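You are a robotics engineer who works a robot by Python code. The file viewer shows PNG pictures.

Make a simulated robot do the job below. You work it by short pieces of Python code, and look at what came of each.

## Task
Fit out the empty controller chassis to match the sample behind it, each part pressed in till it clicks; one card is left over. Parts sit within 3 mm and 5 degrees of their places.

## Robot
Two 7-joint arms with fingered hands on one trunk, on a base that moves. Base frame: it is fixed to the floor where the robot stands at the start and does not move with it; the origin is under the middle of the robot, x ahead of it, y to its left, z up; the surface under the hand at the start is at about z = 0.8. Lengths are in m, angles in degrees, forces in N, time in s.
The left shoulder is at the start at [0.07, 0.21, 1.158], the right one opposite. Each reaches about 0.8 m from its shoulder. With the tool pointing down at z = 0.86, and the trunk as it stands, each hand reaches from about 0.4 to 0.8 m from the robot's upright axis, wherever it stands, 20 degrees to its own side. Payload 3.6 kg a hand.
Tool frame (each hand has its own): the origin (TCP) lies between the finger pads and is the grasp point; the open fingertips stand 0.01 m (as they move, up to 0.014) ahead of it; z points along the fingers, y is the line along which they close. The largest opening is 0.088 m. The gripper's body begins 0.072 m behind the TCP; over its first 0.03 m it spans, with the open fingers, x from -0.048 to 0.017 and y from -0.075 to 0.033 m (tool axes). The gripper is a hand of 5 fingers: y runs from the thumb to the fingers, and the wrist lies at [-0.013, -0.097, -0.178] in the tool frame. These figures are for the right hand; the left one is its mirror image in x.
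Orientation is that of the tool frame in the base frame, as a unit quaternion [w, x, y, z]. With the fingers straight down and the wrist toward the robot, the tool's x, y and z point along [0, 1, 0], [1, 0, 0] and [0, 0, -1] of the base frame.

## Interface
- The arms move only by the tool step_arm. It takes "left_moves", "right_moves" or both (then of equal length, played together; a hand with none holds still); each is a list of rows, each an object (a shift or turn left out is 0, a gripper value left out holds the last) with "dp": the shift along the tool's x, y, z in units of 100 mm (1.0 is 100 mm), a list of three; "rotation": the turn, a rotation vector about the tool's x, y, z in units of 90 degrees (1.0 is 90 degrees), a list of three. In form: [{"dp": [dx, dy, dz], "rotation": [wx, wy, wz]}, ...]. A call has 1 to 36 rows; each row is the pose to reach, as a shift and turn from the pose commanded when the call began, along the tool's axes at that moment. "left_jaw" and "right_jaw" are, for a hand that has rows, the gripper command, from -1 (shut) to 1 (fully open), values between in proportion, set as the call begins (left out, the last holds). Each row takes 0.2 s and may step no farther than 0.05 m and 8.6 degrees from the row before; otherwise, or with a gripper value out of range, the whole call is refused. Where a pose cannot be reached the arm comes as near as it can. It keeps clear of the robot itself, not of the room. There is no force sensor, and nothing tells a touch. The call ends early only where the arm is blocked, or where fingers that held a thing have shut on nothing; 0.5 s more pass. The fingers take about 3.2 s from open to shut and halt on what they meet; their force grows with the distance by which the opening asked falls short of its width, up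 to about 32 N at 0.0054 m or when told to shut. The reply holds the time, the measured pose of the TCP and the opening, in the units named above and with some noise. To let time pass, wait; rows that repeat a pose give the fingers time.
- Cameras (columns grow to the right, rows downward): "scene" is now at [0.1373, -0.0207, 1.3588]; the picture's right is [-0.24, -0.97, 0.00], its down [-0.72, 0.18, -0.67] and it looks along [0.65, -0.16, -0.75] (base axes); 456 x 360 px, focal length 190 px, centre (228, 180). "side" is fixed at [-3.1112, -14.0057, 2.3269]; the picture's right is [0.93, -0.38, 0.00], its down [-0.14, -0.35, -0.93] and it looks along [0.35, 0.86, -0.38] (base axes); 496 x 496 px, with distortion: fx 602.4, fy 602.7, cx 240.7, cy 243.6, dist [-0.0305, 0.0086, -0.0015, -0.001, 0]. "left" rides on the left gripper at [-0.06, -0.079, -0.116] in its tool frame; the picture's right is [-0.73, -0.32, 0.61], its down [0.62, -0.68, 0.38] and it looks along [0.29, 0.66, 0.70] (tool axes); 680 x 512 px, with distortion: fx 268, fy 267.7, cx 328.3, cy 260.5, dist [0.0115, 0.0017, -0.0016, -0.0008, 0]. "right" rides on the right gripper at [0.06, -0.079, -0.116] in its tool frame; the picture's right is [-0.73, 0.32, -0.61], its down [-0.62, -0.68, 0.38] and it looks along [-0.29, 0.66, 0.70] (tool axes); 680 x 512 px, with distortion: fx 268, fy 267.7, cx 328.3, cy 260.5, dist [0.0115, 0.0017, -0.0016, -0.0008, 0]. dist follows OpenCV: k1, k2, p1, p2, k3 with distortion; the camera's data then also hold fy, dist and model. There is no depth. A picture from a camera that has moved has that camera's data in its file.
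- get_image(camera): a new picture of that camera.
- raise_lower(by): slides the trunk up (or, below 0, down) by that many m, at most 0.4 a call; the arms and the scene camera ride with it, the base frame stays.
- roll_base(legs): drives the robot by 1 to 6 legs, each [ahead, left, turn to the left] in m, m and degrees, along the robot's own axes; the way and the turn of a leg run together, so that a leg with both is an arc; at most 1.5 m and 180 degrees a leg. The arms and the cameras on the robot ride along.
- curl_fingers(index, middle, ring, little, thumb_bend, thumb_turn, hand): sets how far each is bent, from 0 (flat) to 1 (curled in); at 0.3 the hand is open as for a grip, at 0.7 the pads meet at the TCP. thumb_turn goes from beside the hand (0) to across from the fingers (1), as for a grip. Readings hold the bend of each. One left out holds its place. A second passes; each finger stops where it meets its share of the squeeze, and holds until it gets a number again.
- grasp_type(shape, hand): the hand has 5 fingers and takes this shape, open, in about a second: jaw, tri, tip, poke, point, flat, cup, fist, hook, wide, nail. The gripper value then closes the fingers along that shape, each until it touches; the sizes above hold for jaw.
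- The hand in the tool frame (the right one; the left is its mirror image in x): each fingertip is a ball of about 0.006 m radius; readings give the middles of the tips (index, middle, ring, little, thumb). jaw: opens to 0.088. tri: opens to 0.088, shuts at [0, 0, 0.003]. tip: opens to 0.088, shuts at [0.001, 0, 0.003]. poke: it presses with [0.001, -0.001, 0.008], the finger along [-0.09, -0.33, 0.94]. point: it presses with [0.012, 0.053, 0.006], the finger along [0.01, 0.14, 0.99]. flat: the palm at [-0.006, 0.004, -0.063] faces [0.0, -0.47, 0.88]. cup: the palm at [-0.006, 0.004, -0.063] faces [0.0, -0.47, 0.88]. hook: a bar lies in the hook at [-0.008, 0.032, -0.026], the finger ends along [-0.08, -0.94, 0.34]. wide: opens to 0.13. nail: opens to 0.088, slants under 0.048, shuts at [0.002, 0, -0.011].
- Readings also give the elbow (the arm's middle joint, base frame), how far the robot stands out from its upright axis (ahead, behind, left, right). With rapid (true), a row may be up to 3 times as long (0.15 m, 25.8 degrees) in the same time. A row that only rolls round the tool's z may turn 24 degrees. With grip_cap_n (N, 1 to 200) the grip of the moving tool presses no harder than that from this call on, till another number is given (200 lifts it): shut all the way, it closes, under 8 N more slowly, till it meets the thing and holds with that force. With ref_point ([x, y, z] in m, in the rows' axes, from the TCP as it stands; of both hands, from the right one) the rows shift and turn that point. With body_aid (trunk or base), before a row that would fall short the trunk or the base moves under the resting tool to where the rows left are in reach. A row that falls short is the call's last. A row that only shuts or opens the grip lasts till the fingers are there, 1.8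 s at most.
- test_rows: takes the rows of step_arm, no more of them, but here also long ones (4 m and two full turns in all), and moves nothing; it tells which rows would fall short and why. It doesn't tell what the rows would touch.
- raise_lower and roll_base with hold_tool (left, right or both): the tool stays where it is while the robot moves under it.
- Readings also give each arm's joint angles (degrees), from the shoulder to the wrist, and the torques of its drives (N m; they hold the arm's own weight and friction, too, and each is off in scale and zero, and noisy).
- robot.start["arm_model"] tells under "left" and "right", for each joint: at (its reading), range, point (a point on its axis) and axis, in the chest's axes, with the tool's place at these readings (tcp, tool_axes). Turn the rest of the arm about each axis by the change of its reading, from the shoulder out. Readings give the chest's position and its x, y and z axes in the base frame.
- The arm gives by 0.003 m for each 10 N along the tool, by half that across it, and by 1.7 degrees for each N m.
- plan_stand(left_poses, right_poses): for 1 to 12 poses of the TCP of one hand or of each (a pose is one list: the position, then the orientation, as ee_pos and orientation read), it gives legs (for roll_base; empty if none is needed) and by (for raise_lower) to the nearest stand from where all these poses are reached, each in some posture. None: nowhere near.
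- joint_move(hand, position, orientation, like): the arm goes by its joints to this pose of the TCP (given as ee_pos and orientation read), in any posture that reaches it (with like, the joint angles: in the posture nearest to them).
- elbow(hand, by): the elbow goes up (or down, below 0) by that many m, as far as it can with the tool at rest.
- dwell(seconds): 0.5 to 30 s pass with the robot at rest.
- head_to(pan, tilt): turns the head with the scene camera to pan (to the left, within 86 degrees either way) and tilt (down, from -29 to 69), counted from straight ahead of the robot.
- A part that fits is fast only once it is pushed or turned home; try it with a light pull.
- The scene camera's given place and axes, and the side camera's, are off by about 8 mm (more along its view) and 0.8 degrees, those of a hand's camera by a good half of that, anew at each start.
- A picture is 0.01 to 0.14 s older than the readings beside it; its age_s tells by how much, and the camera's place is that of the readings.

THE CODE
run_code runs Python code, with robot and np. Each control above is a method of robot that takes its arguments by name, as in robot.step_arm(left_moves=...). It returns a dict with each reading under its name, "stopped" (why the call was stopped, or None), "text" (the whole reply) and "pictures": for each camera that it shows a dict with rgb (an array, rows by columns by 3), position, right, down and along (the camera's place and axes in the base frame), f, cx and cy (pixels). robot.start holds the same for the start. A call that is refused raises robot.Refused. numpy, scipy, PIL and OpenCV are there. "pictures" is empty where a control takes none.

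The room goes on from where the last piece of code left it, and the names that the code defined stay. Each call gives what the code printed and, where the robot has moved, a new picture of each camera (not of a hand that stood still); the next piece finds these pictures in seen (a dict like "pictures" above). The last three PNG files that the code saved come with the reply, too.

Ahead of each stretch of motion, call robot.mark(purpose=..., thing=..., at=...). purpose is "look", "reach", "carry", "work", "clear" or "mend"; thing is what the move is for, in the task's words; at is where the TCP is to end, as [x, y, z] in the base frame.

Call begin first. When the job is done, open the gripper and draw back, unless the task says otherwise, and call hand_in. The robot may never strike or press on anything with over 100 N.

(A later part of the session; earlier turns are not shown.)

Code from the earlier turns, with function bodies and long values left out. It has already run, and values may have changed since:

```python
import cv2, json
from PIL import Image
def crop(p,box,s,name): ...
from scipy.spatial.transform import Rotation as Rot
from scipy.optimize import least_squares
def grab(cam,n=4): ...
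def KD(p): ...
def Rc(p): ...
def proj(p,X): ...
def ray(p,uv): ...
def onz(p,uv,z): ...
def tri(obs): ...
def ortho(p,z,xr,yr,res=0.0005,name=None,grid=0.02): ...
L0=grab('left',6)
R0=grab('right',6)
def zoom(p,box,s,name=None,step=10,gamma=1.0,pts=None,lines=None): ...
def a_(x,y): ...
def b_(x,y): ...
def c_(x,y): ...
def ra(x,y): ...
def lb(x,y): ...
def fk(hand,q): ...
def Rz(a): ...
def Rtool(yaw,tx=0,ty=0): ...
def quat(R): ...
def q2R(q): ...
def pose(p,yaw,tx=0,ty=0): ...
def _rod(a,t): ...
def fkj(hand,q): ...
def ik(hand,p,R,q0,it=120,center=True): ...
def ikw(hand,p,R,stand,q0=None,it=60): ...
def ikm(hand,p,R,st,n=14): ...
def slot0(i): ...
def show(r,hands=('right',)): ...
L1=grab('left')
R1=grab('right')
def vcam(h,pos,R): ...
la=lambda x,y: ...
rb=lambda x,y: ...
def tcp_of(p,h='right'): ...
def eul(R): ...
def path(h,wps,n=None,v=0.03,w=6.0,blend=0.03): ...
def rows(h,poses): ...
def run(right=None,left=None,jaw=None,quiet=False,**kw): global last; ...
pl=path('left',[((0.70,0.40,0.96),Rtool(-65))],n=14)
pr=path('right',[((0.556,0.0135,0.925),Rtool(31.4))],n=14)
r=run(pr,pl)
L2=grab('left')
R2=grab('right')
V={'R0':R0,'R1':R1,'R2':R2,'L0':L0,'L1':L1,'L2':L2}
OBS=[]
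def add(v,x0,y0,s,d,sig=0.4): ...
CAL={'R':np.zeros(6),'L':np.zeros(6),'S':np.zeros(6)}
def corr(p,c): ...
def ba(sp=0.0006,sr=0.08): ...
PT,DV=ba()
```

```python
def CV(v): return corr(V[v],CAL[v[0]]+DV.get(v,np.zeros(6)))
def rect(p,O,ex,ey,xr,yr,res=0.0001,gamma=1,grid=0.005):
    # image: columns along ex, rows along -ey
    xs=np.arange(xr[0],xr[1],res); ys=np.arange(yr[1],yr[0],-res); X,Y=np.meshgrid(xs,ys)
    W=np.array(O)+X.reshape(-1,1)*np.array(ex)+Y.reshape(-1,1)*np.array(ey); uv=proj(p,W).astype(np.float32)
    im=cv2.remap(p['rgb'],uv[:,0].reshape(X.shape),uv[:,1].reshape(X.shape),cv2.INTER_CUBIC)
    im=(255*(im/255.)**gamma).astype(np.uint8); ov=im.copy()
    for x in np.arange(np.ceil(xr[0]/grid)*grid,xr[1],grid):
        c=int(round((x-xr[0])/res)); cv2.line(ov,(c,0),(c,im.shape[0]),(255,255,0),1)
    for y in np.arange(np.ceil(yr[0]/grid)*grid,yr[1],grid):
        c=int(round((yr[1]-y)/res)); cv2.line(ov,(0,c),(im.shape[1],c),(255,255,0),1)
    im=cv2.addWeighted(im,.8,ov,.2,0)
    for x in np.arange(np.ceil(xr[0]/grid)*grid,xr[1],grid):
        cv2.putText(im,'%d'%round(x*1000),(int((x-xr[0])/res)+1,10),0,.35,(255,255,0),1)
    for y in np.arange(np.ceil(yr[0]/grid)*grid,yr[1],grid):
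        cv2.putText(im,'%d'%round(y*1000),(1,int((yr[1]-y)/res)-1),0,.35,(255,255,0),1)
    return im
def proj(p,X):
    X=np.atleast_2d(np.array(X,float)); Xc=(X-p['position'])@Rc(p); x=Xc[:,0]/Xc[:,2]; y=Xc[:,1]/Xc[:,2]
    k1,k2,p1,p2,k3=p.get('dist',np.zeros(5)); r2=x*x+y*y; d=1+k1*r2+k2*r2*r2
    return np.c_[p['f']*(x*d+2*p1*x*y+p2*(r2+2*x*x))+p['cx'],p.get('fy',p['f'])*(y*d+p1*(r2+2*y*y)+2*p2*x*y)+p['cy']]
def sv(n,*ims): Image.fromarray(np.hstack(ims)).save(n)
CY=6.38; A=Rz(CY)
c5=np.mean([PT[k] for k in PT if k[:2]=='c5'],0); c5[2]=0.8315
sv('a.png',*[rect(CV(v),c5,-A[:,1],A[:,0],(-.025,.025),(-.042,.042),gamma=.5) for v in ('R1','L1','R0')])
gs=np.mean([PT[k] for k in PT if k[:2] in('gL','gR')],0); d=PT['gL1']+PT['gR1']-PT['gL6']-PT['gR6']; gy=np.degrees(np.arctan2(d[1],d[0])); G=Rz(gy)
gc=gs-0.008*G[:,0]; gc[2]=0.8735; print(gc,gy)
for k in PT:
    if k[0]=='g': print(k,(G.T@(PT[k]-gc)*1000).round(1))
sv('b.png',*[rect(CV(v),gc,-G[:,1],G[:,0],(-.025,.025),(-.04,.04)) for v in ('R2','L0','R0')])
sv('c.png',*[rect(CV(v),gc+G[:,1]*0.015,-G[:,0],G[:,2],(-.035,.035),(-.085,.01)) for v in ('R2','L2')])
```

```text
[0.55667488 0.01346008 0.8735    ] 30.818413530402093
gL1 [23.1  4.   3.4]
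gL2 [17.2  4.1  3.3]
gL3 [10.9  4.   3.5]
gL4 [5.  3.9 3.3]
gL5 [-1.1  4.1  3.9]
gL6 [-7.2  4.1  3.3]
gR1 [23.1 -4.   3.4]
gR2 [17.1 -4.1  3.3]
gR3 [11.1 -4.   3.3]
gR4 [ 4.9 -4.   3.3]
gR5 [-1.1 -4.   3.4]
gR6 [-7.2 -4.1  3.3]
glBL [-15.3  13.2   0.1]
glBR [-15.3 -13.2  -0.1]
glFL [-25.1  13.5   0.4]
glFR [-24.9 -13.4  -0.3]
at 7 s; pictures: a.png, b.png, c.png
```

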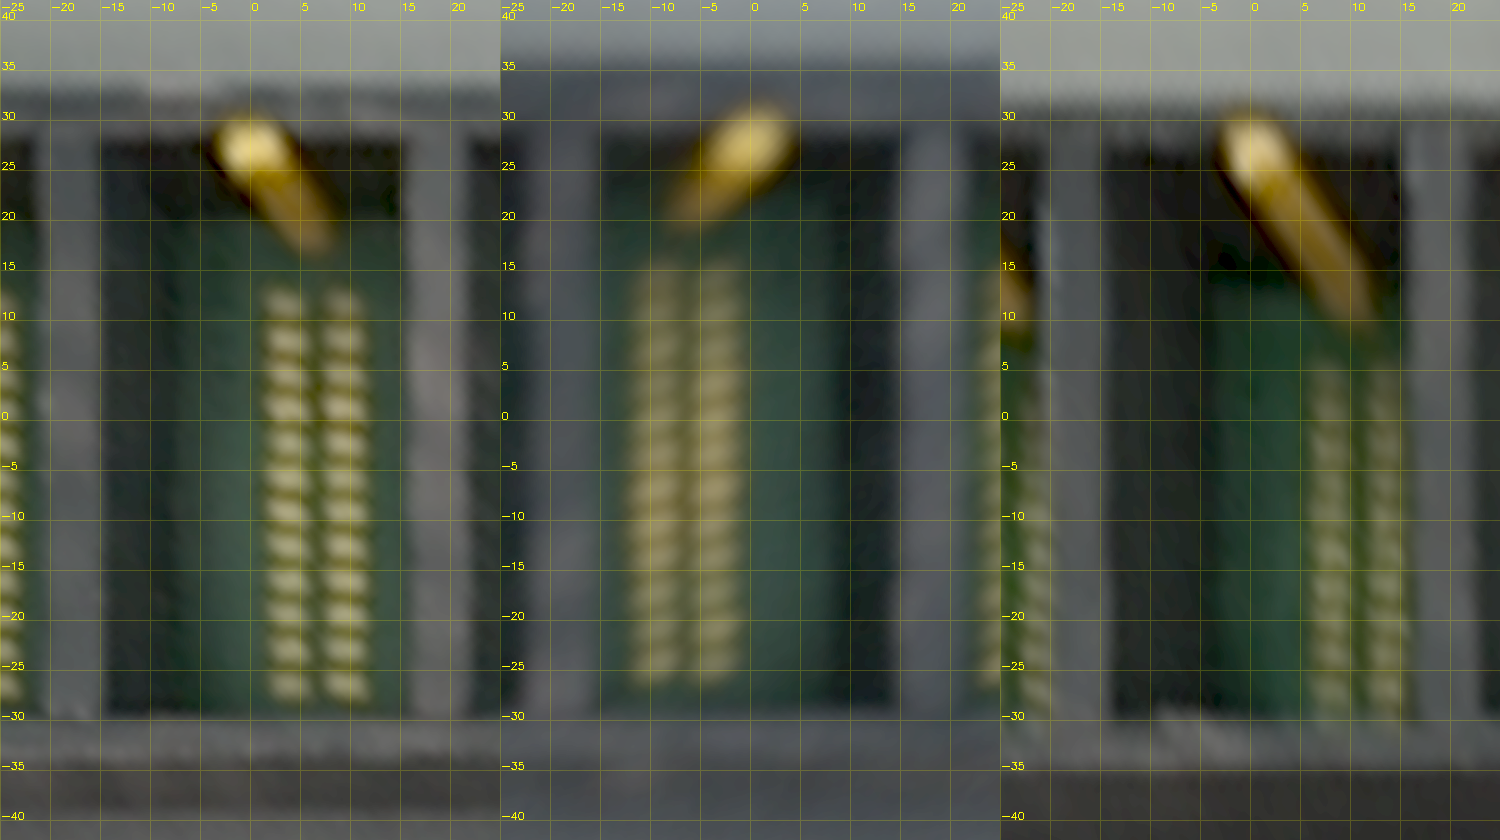

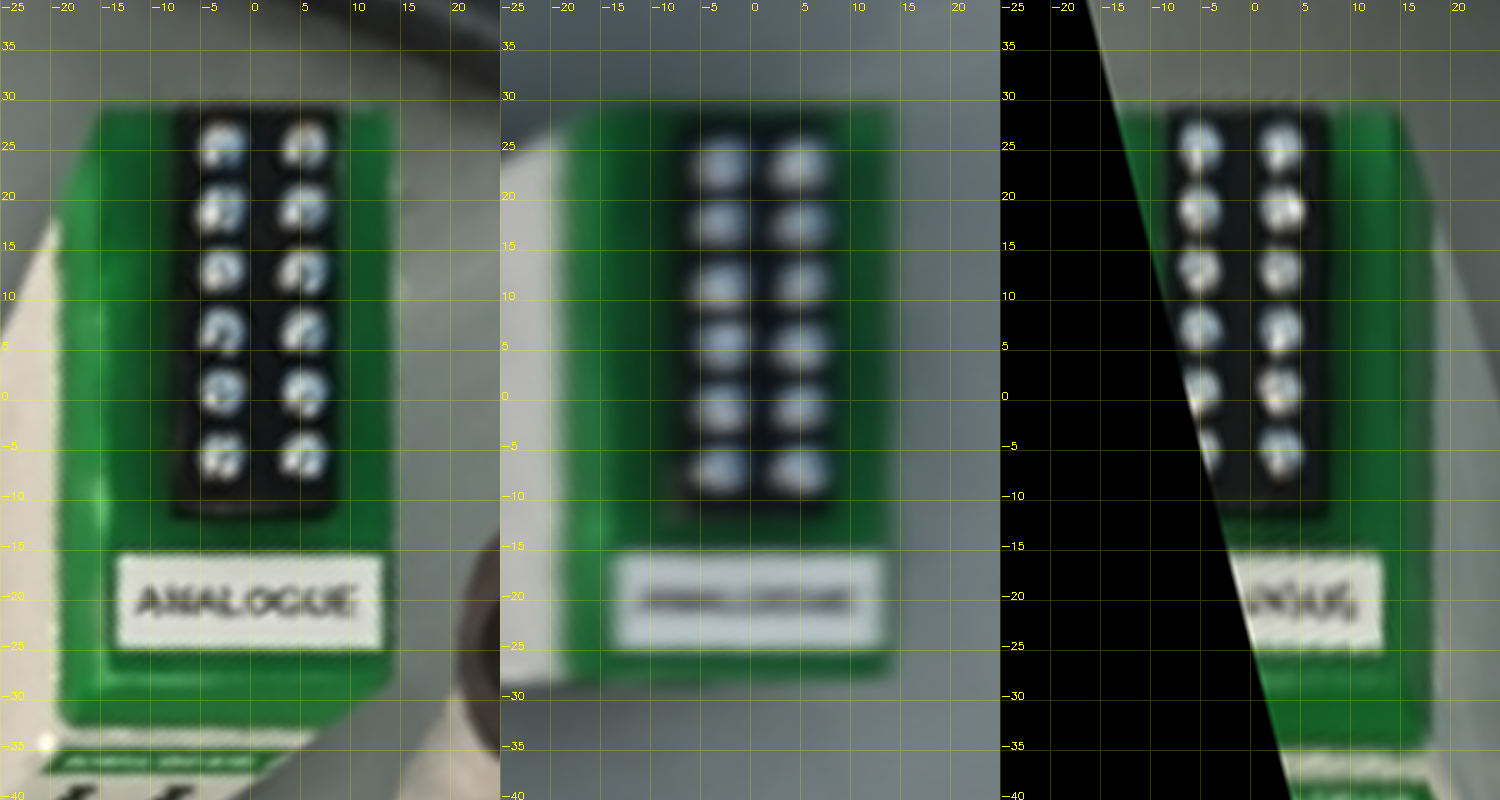

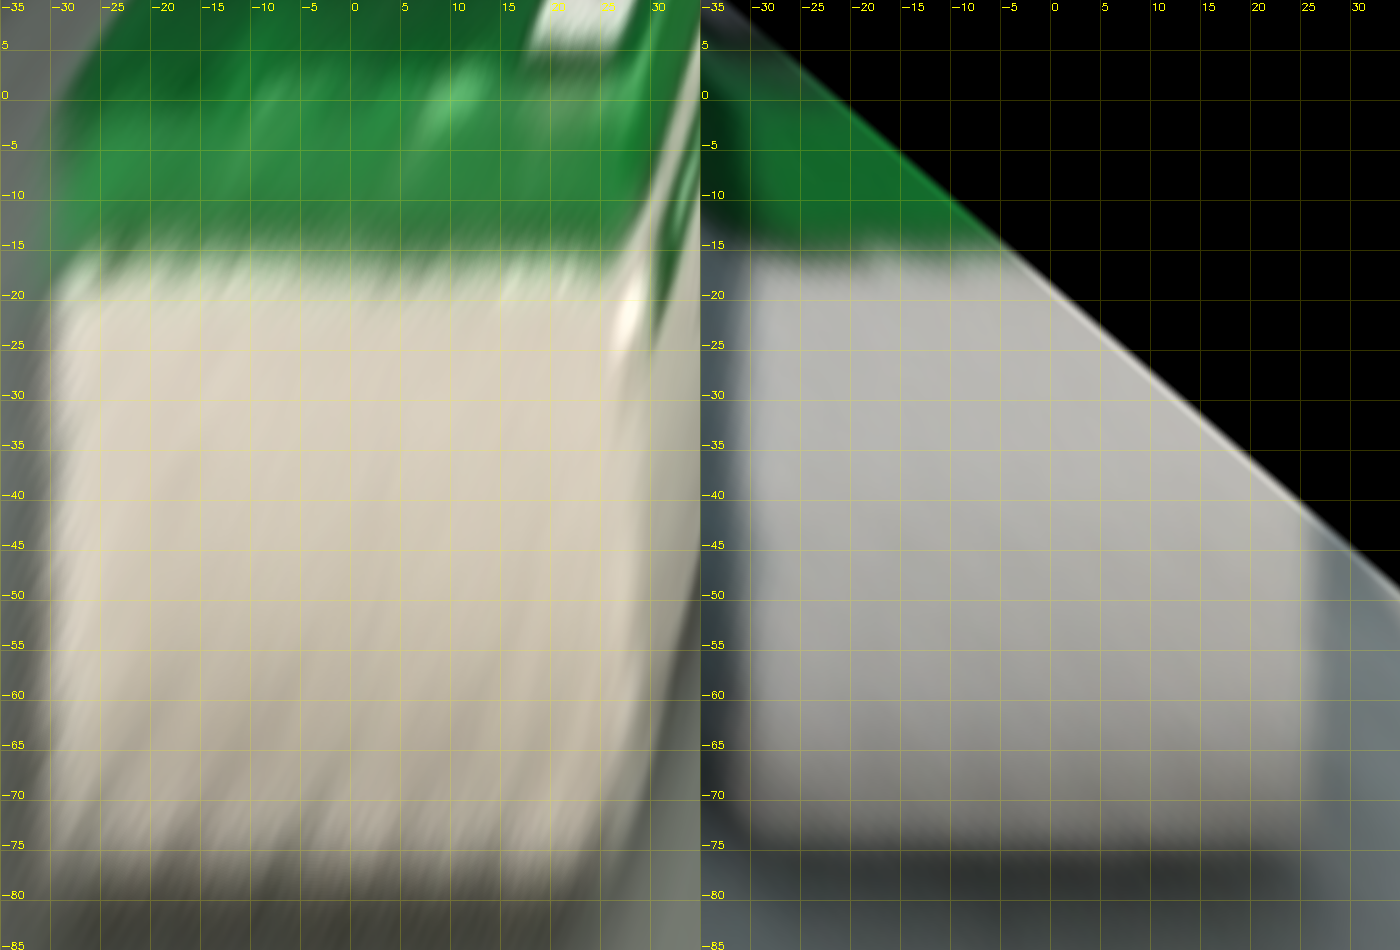

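```python
def J(w): return float(np.clip(2*w/0.088-1,-1,1))
OFF=np.array([-0.001,0.0,0.001])
tg=np.array([0.5568,0.0134,0.8635])
robot.mark(purpose='reach',thing='green analogue card',at=tg.tolist())
r=run(path('right',[(tg-OFF,Rtool(30.8))],v=0.02),jaw=J(0.076))
R3=grab('right'); print(r['right_fingertips'])
zoom(R3,(215,220,415,430),5,'a.png')
```

```text
right t 8.5 tcp [0.5552 0.0138 0.8635] [-0.19  0.18 30.78] err mm [-2.6  0.4  1. ] read [0.5566, 0.0136, 0.8616] w 0.0755 q [84.0, 44.0, -107.0, 127.0, -144.0, 62.0, -104.0]
[[0.0076, 0.0435, 0.0045], [-0.0057, 0.0438, 0.0025], [-0.0211, -0.0045, -0.0463], [-0.0309, -0.007, -0.0521], [0.0003, -0.045, 0.0017]]
at 8 s; pictures: scene, right, side, a.png
```

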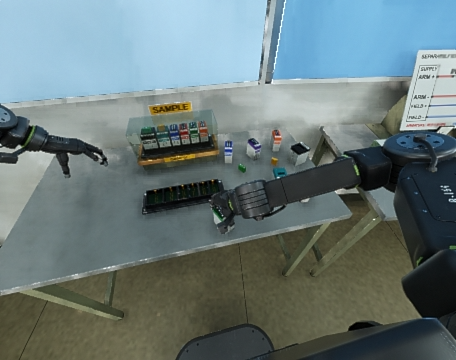

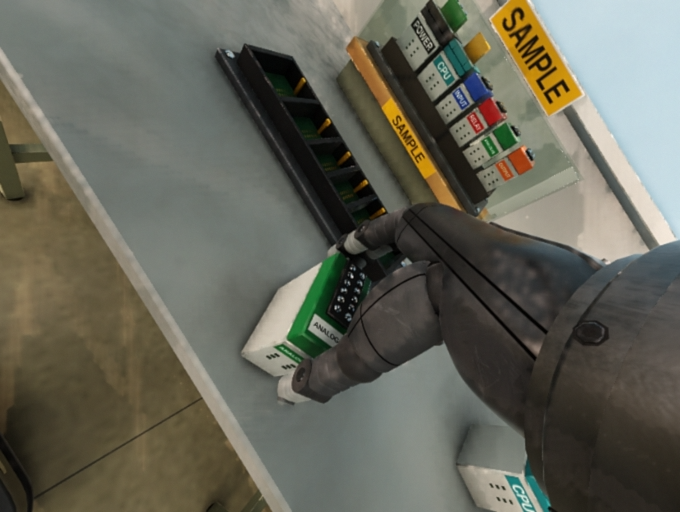

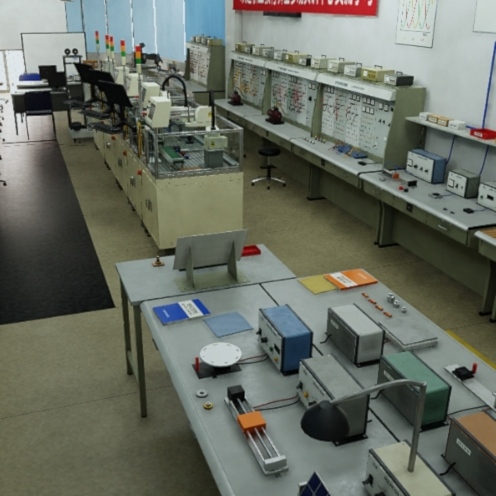

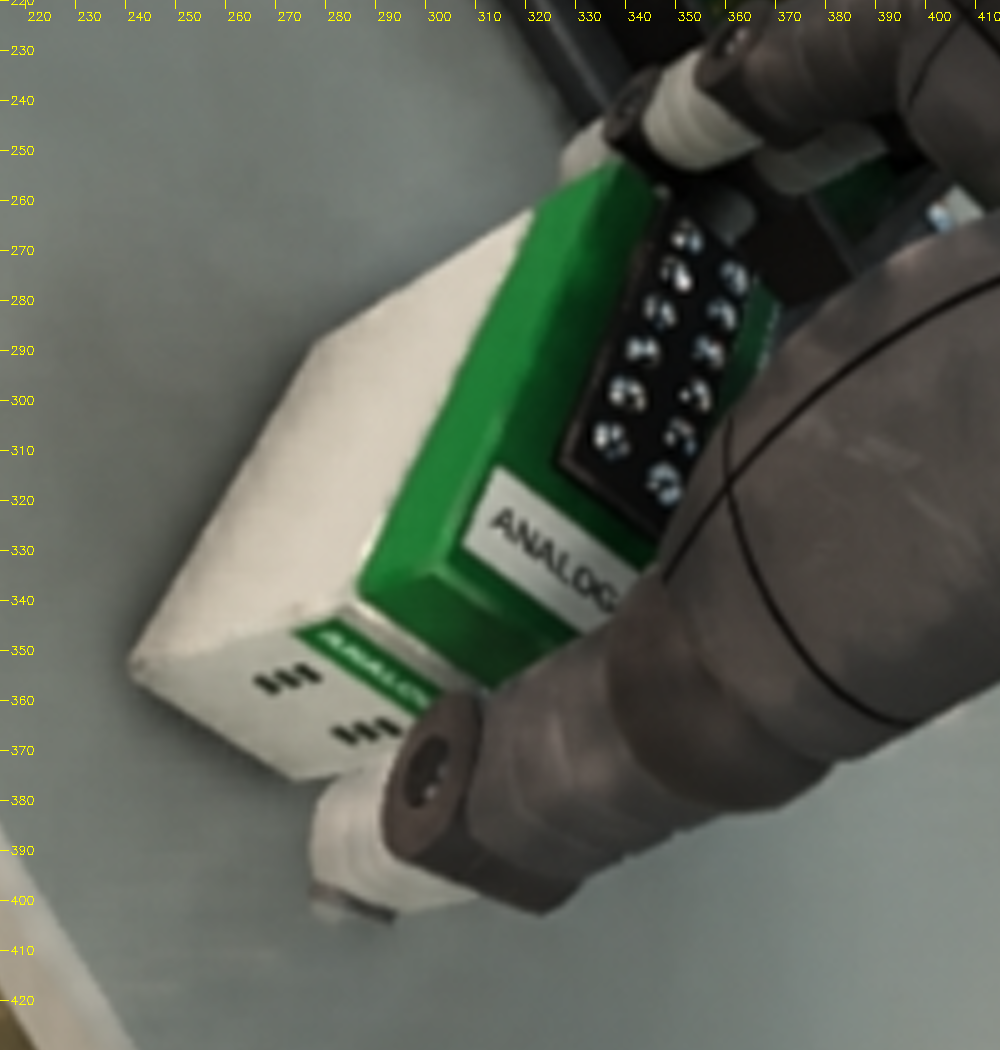

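```python
V['R3']=R3
add('R3',215,220,5,{'gL1':(686,237),'gL2':(674,273),'gL3':(659,311),'gL4':(643,351),'gL5':(627,394),'gL6':(611,440),'gR1':(735,276),'gR2':(722,313),'gR3':(709,352),'gR4':(695,393),'gR5':(680,437),'gR6':(664,484)},0.6)
add('R3',215,220,5,{'glBL':(497,465),'glFL':(459,542),'vL':(288,679),'vR':(367,732),'flBL':(289,630)})
add('R2',205,275,9,{'vL':(256,809),'vR':(372,883),'flBL':(238,749)})
zoom(R3,(210,30,400,250),5,'a.png',gamma=0.55,pts=None)
G3=CV('R3')
sv('b.png',*[rect(CV(v),gc-G[:,0]*0.0285,-G[:,1],G[:,2],(-.025,.025),(-.085,.01)) for v in ('R2','R3','R0')])
sv('c.png',*[rect(CV(v),gc+G[:,1]*0.0145,-G[:,0],G[:,2],(-.035,.035),(-.085,.01)) for v in ('R3','L0')])
```

```text
at 8 s; pictures: a.png, b.png, c.png
```

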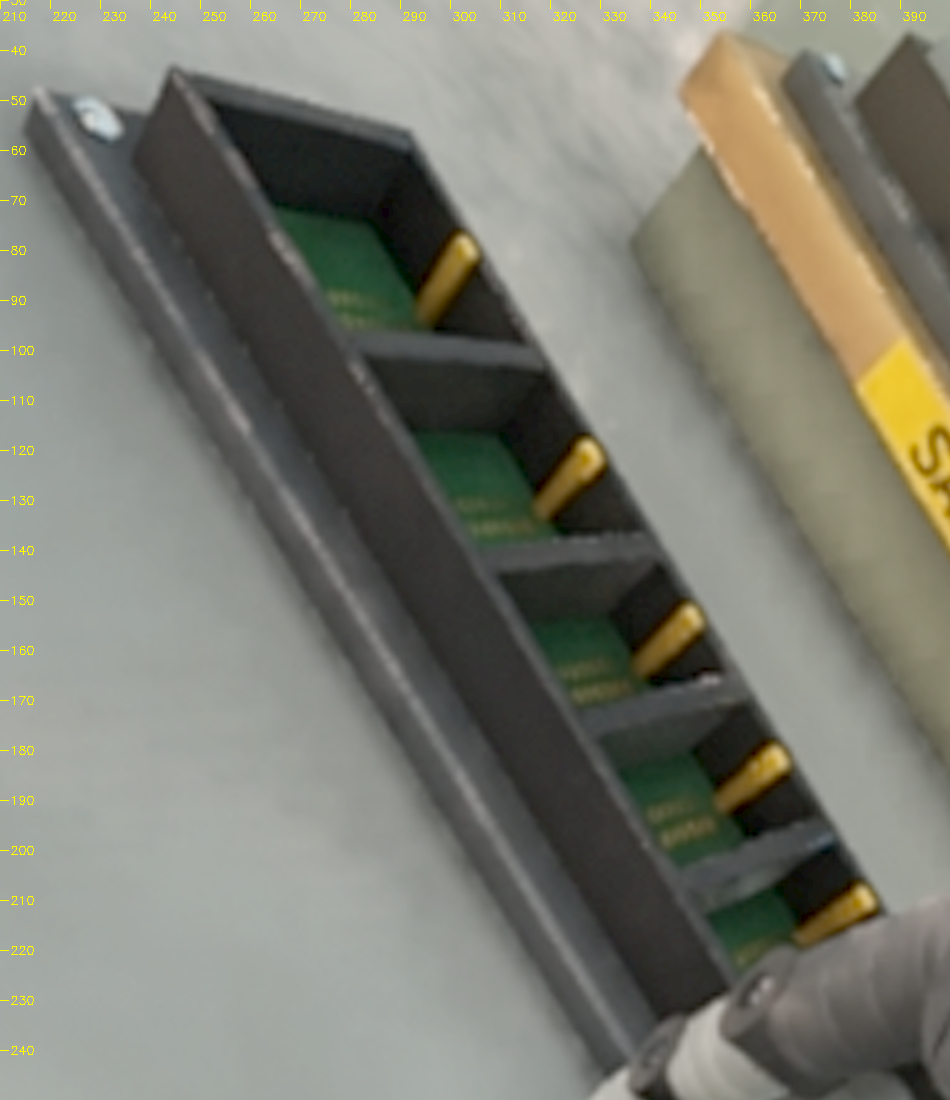

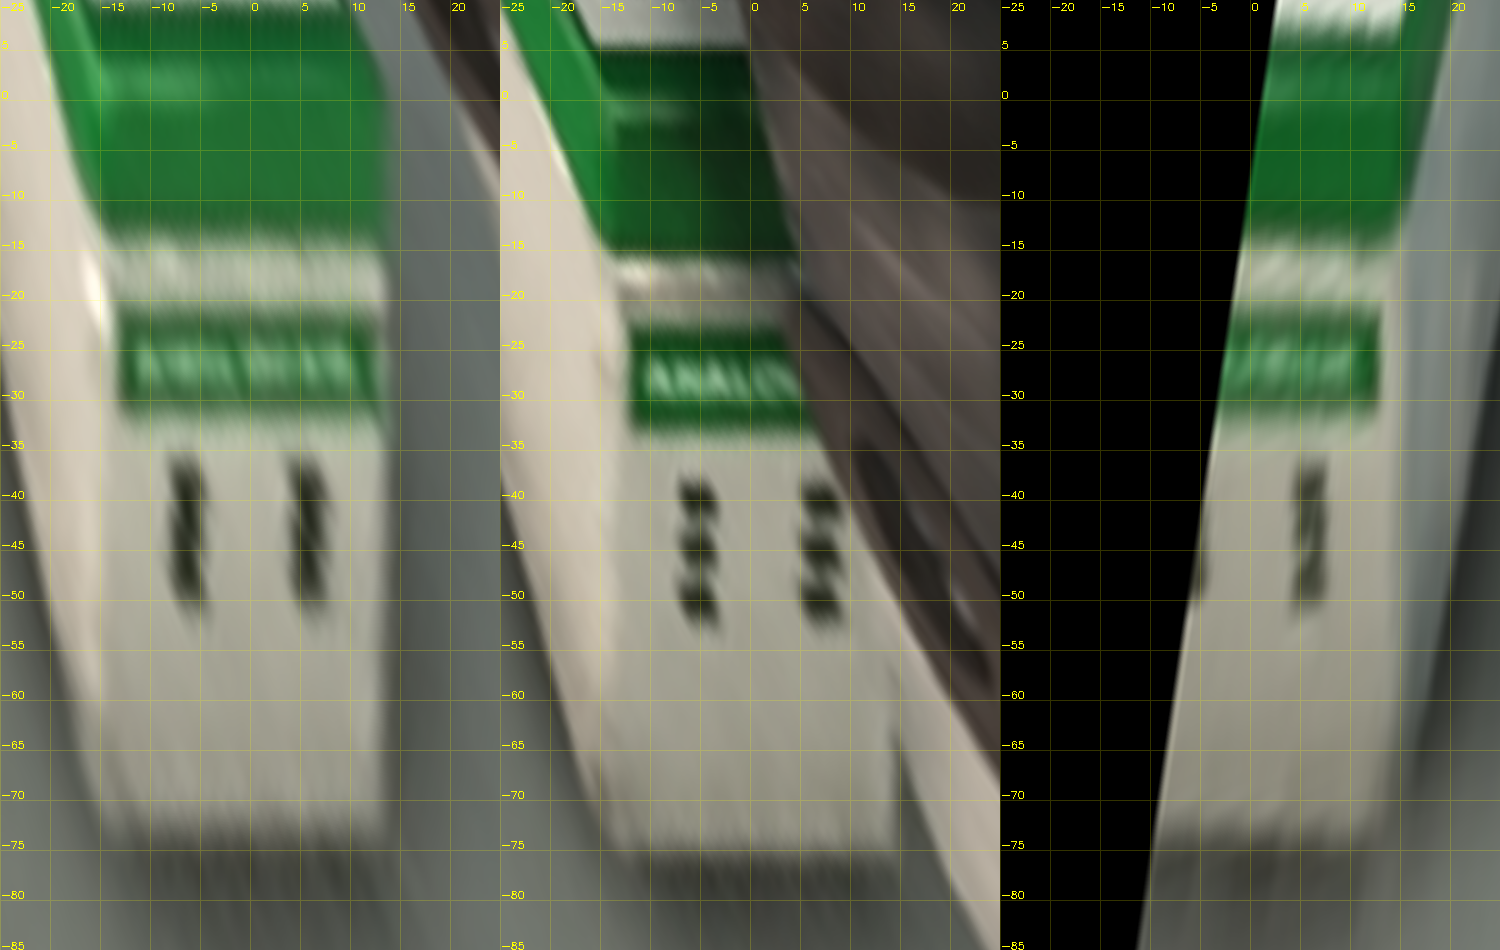

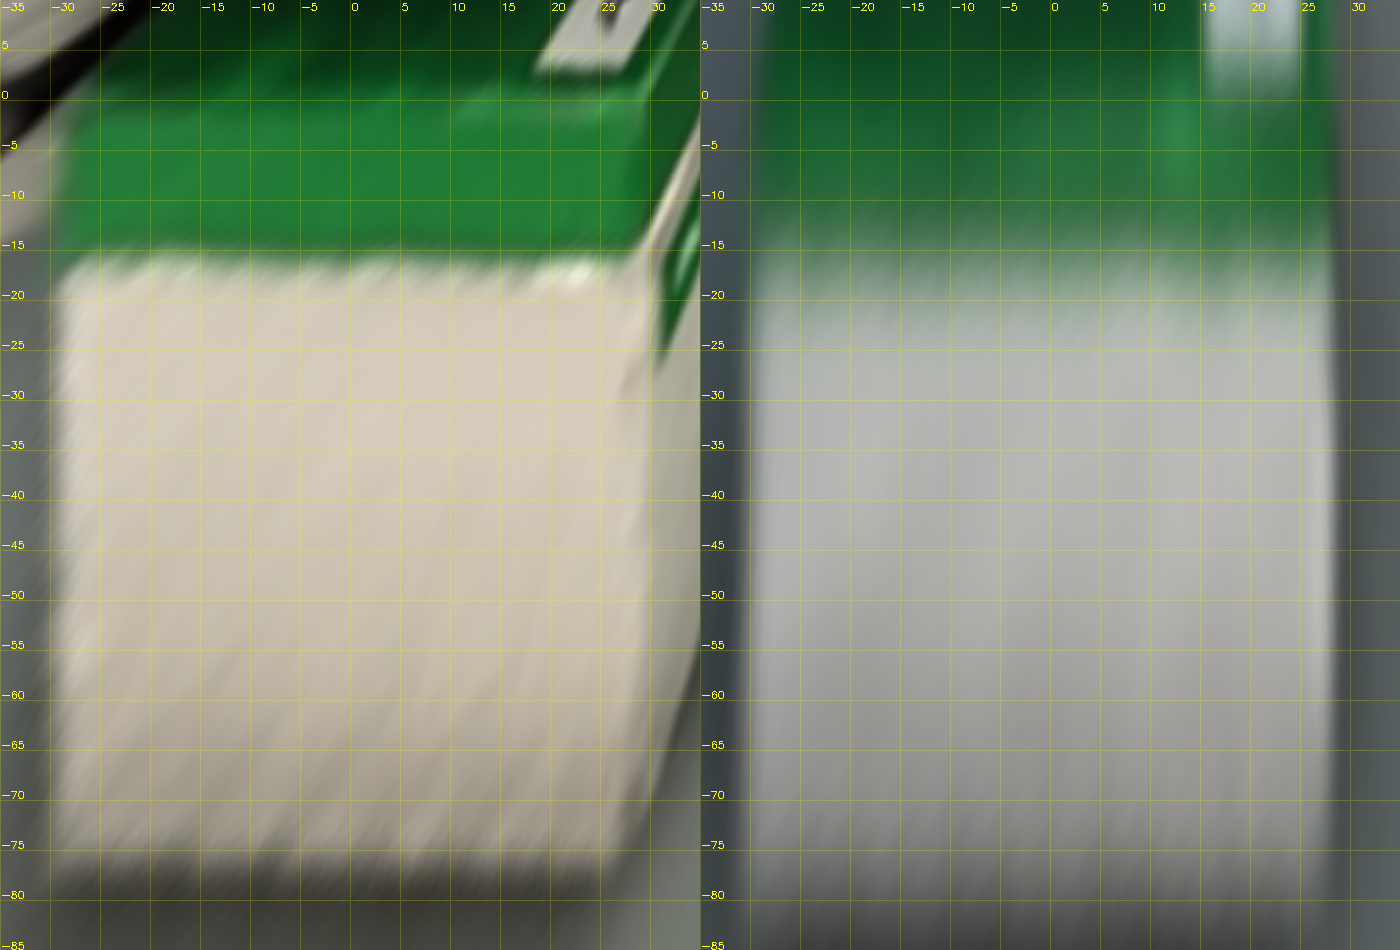

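```python
add('R3',210,30,5,{'sFL':(98,118),'p1':(467,245),'p2':(593,450),'p3':(692,615),'p4':(779,756),'p5':(865,897)})
PT,DV=ba()
from scipy.ndimage import map_coordinates, gaussian_filter
def TT(p,R):
    T=np.eye(4);T[:3,:3]=R;T[:3,3]=p;return T
def dT(T,d):
    return T@TT(d[:3],Rot.from_rotvec(d[3:]).as_matrix())
def ap(T,X): return np.array(X)@T[:3,:3].T+T[:3,3]
DM=dict(D=.0287,W=.0143,H=.074,C=.0152,l0=-.0153,l1=-.025,lw=.0012,f0=.0215,f1=.0325,fw=.0014,
        p=.0368,y2=.1532,y1=.206,hw=.0152,hd=.0295,t=.004,te=.006,fl=.021,bd=.042,br=.0355,pz=.022,pb=.032,rr=.0005)
def card_model(m,ew=0.0):
    D,W,H,C,e=m['D'],m['W']+ew,m['H'],m['C'],m['rr']; E={}
    k=0.003
    for s,n in ((1,'L'),(-1,'R')):
        E['bot'+n]=((-D+k,s*(W-e*.3),-H+e*2),(D-k,s*(W-e*.3),-H+e*2),[(0,s,0)],[])
        E['cap'+n]=((-D+k,s*W,-C),(D-k,s*W,-C),[(0,s,0)],[])
        E['top'+n]=((-D+k,s*(W-e*.3),-e),(D-k,s*(W-e*.3),-e),[(0,0,1)],[(0,s,0)])
        for sx,nx in ((1,'B'),(-1,'F')):
            a=(sx*(D-e),s*(W-e))
            E['v1'+nx+n]=((*a,-H+2*k),(*a,-C-k),[(0,s,0)],[(sx,0,0)]);E['v2'+nx+n]=((*a,-H+2*k),(*a,-C-k),[(sx,0,0)],[(0,s,0)])
            E['w1'+nx+n]=((*a,-C+k),(*a,-k),[(0,s,0)],[(sx,0,0)]);E['w2'+nx+n]=((*a,-C+k),(*a,-k),[(sx,0,0)],[(0,s,0)])
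        E['lab'+n]=((m['l1']+.001,s*(W-m['lw']),0),(m['l0']-.001,s*(W-m['lw']),0),[(0,0,1),(0,s,0)],[])
    for s,n in ((1,'B'),(-1,'F')):
        E['bot'+n]=((s*(D-e*.3),-W+k,-H+e*2),(s*(D-e*.3),W-k,-H+e*2),[(s,0,0)],[])
        E['cap'+n]=((s*D,-W+k,-C),(s*D,W-k,-C),[(s,0,0)],[])
        E['top'+n]=((s*(D-e*.3),.009,-e),(s*(D-e*.3),W-.002,-e),[(0,0,1)],[(s,0,0)])
    for n in ('l0','l1'): E[n]=((m[n],-W+k,0),(m[n],W-k,0),[(0,0,1)],[])
    for n in ('f0','f1'): E[n]=((-D,-W+k,-m[n]),(-D,W-k,-m[n]),[(-1,0,0)],[])
    return E,[((-D+.001,-W+.001,-H+.002),(D-.001,W-.001,-.001))]
def slots_y(m): return [m['y1'],m['y2'],3*m['p'],2*m['p'],m['p'],0.]
def slots_ew(m):
    e2=m['y2']-4*m['p']; return [m['y1']-m['y2']-m['p']-e2,e2,0,0,0,0]
def chassis_model(m,ew=0):
    E={};B=[];hd,t,fl=m['hd'],m['t'],m['fl'];ys=slots_y(m);ws=[m['hw']+e for e in slots_ew(m)];k=.002;U=[(0,0,1)]
    for i,(y,w) in enumerate(zip(ys,ws)):
        for s,n in ((1,'L'),(-1,'R')):
            E['rim%d%s'%(i,n)]=((-hd+k,y+s*w,0),(hd-k,y+s*w,0),U,[])
            E['flo%d%s'%(i,n)]=((-hd+k,y+s*w,-fl),(hd-k,y+s*w,-fl),[(0,-s,0)],[])
            E['floB%d%s'%(i,n)]=((hd,y+s*.006,-fl),(hd,y+s*(w-k),-fl),[(-1,0,0)],[])
            E['rimB%d%s'%(i,n)]=((hd,y+s*.005,0),(hd,y+s*(w-k),0),U,[])
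        E['rimF%d'%i]=((-hd,y-w+k,0),(-hd,y+w-k,0),U,[])
        B.append(((-hd,y+w+.0003,-fl),(hd,y+w+.0057,-.0003)))
    B.append(((-hd,-ws[5]-.0057,-fl),(hd,-ws[5]-.0003,-.0003)))
    y0=-ws[5]-m['te'];y1=ys[0]+ws[0]+m['te'];b0=-m['br'];b1=ys[0]+ws[0]-ws[5]+m['br'];bd=m['bd']
    B+=[((-hd-t+.0003,y0+.0003,-fl),(-hd-.0003,y1-.0003,-.0003)),((hd+.0003,y0+.0003,-fl),(hd+t-.0003,y1-.0003,-.0003))]
    for s,n in ((1,'B'),(-1,'F')):
        E['out'+n]=((s*(hd+t),y0+k,0),(s*(hd+t),y1-k,0),U,[])
        E['plt'+n]=((s*bd,b0+k,-m['pz']),(s*bd,b1-k,-m['pz']),U,[(s,0,0)])
        E['plb'+n]=((s*bd,b0+k,-m['pb']),(s*bd,b1-k,-m['pb']),[(s,0,0)],[])
    for s,n,b in ((1,'L',b1),(-1,'R',b0)):
        E['plt'+n]=((-bd+k,b,-m['pz']),(bd-k,b,-m['pz']),U,[(0,s,0)])
        E['plb'+n]=((-bd+k,b,-m['pb']),(bd-k,b,-m['pb']),[(0,s,0)],[])
    return E,B
HM={'R':np.array([(322,252),(345,226),(405,197),(460,200),(680,240),(680,512),(520,512),(515,435),(470,400),(440,350),(330,408),(272,425),(270,385),(292,360),(318,352),(345,332),(365,288),(385,270),(345,258)],np.float32),
    'L':np.array([(333,250),(250,194),(200,196),(0,240),(0,512),(140,512),(140,450),(225,352),(345,415),(400,430),(398,395),(370,362),(335,345),(305,295),(318,275)],np.float32)}
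def occl(c,X,occ):
    hid=np.zeros(len(X),bool)
    for T,Bs in occ:
        Ti=np.linalg.inv(T); o=ap(Ti,c); d=ap(Ti,X)-o; d[np.abs(d)<1e-9]=1e-9
        for lo,hi in Bs:
            a=(np.array(lo)-o)/d;b=(np.array(hi)-o)/d; t0=np.minimum(a,b).max(1);t1=np.maximum(a,b).min(1)
            hid|=(t0<t1)&(t0<0.9999)&(t0>0)
    return hid
def meas(cam,side,T,E,occ,rad=2.5,step=4.0,thr=4,gam=0.8,mask=None):
    im=255*(cam['rgb']/255.)**gam; out=[]; c=cam['position']; cl=ap(np.linalg.inv(T),c); hm=HM.get(side) if mask is None else mask
    for n,(a,b,vis,nvis) in E.items():
        a=np.array(a);b=np.array(b);d=cl-(a+b)/2;d/=np.linalg.norm(d)
        if any(d@v<0.12 for v in vis) or any(d@v>0.0 for v in nvis): continue
        if ((ap(T,[a,b])-c)@cam['along']).min()<0.02: continue
        uv=proj(cam,ap(T,[a,b])); Lp=np.linalg.norm(uv[1]-uv[0]); N=int(min(max(1,Lp/step),30)); ts=(np.arange(N)+.5)/N
        X=ap(T,a+ts[:,None]*(b-a)); U=proj(cam,X); tg=proj(cam,X+T[:3,:3]@(b-a)*0.01)-U; tg/=np.linalg.norm(tg,axis=1)[:,None]; nr=np.c_[-tg[:,1],tg[:,0]]
        hid=occl(c,X,occ)
        for t,u,g,nn,h in zip(ts,U,tg,nr,hid):
            if h or not(4<u[0]<im.shape[1]-5 and 4<u[1]<im.shape[0]-5): continue
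            if hm is not None and cv2.pointPolygonTest(hm,(float(u[0]),float(u[1])),False)>=0: continue
            s=np.arange(-rad-.5,rad+.51,.25); Pn=u+s[:,None,None]*nn+np.array([-1.2,0,1.2])[None,:,None]*g
            pr=np.stack([map_coordinates(im[...,k],[Pn[...,1],Pn[...,0]],order=1).mean(1) for k in range(3)],1)
            gr=np.abs(pr[4:]-pr[:-4]); lum=np.abs((pr[4:]-pr[:-4])@[.3,.59,.11]); gr=0.7*lum+0.3*np.sqrt((gr**2).mean(1)); ss=s[2:-2]
            i=np.argmax(gr*np.exp(-.5*(ss/(rad*1.2))**2))
            while 0<i<len(gr)-1 and max(gr[i-1],gr[i+1])>gr[i]: i+= 1 if gr[i+1]>gr[i-1] else -1
            if i in(0,len(gr)-1) or gr[i]<thr: continue
            lo=max(0,i-3);hi=min(len(gr),i+4); w=np.clip(gr[lo:hi]-.7*gr[i],0,None); o=(w@ss[lo:hi])/w.sum()
            out.append((n,t,u+o*nn,nn,gr[i]))
    return out
def eres(cam,T,E,M):
    if not M: return np.zeros(0)
    a=np.array([E[m[0]][0] for m in M]);b=np.array([E[m[0]][1] for m in M]);t=np.array([m[1] for m in M])[:,None]
    return ((proj(cam,ap(T,a+t*(b-a)))-np.array([m[2] for m in M]))*np.array([m[3] for m in M])).sum(1)
def overlay(cam,items,box,s,name,gamma=0.7):
    im=zoom(cam,box,s,None,gamma=gamma)
    for T,E,M in items:
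        for n in ({m[0] for m in M} if M is not None else E):
            uv=(proj(cam,ap(T,[E[n][0],E[n][1]]))-box[:2])*s
            if np.abs(uv).max()<1e4: cv2.line(im,tuple(np.round(uv[0]).astype(int).tolist()),tuple(np.round(uv[1]).astype(int).tolist()),(255,0,255),1,cv2.LINE_AA)
        for m in (M or []): cv2.circle(im,tuple(np.round((m[2]-box[:2])*s).astype(int).tolist()),2,(0,255,255),-1)
    if name: Image.fromarray(im).save(name)
    return im
c6=np.mean([PT[k] for k in PT if k[:2]=='c6'],0); TC=TT(c6+[0,0,.021],Rz(6.38))
gs=np.mean([PT[k] for k in PT if k[:2] in('gL','gR')],0); TG=TT(gs-0.0077*G[:,0]-[0,0,.0034],G)
print(TC[:3,3],TG[:3,3])
for v,box,s,nm in (('R3',(200,30,420,400),3.5,'a.png'),('R1',(0,120,190,320),5,'b.png'),('L2',(325,0,530,260),4,'c.png')):
    Ec,Bc=chassis_model(DM);Eg,Bg=card_model(DM);occ=[(TC,Bc),(TG,Bg)];cam=CV(v)
    overlay(cam,[(TC,Ec,meas(cam,v[0],TC,Ec,occ,1.5)),(TG,Eg,meas(cam,v[0],TG,Eg,occ,1.5))],box,s,nm)
```

```text
cost 25.906439853368006 344
R [-2.92  0.42 -2.84 -0.21  0.61  0.03] [2.   1.67 2.14 0.21 0.14 0.14]
L [-2.06  0.75  1.11  0.23  0.    0.1 ] [2.13 1.63 2.25 0.16 0.21 0.18]
[[ 0.   -0.84  0.37  0.    0.01  0.01]
 [-0.11  0.62 -0.19 -0.03 -0.04 -0.07]
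 [ 0.1   0.31 -0.39 -0.    0.04  0.07]
 [ 0.21 -0.49 -0.3   0.05  0.05 -0.04]
 [-0.4   0.34  0.21 -0.04 -0.07  0.  ]
 [ 0.06  0.12  0.11  0.    0.01  0.04]
 [-0.07 -0.22  0.11  0.02  0.   -0.  ]]
[0.69966194 0.03263404 0.83159794] [0.55700612 0.0136054  0.87364228]
at 8 s; pictures: a.png, b.png, c.png
```

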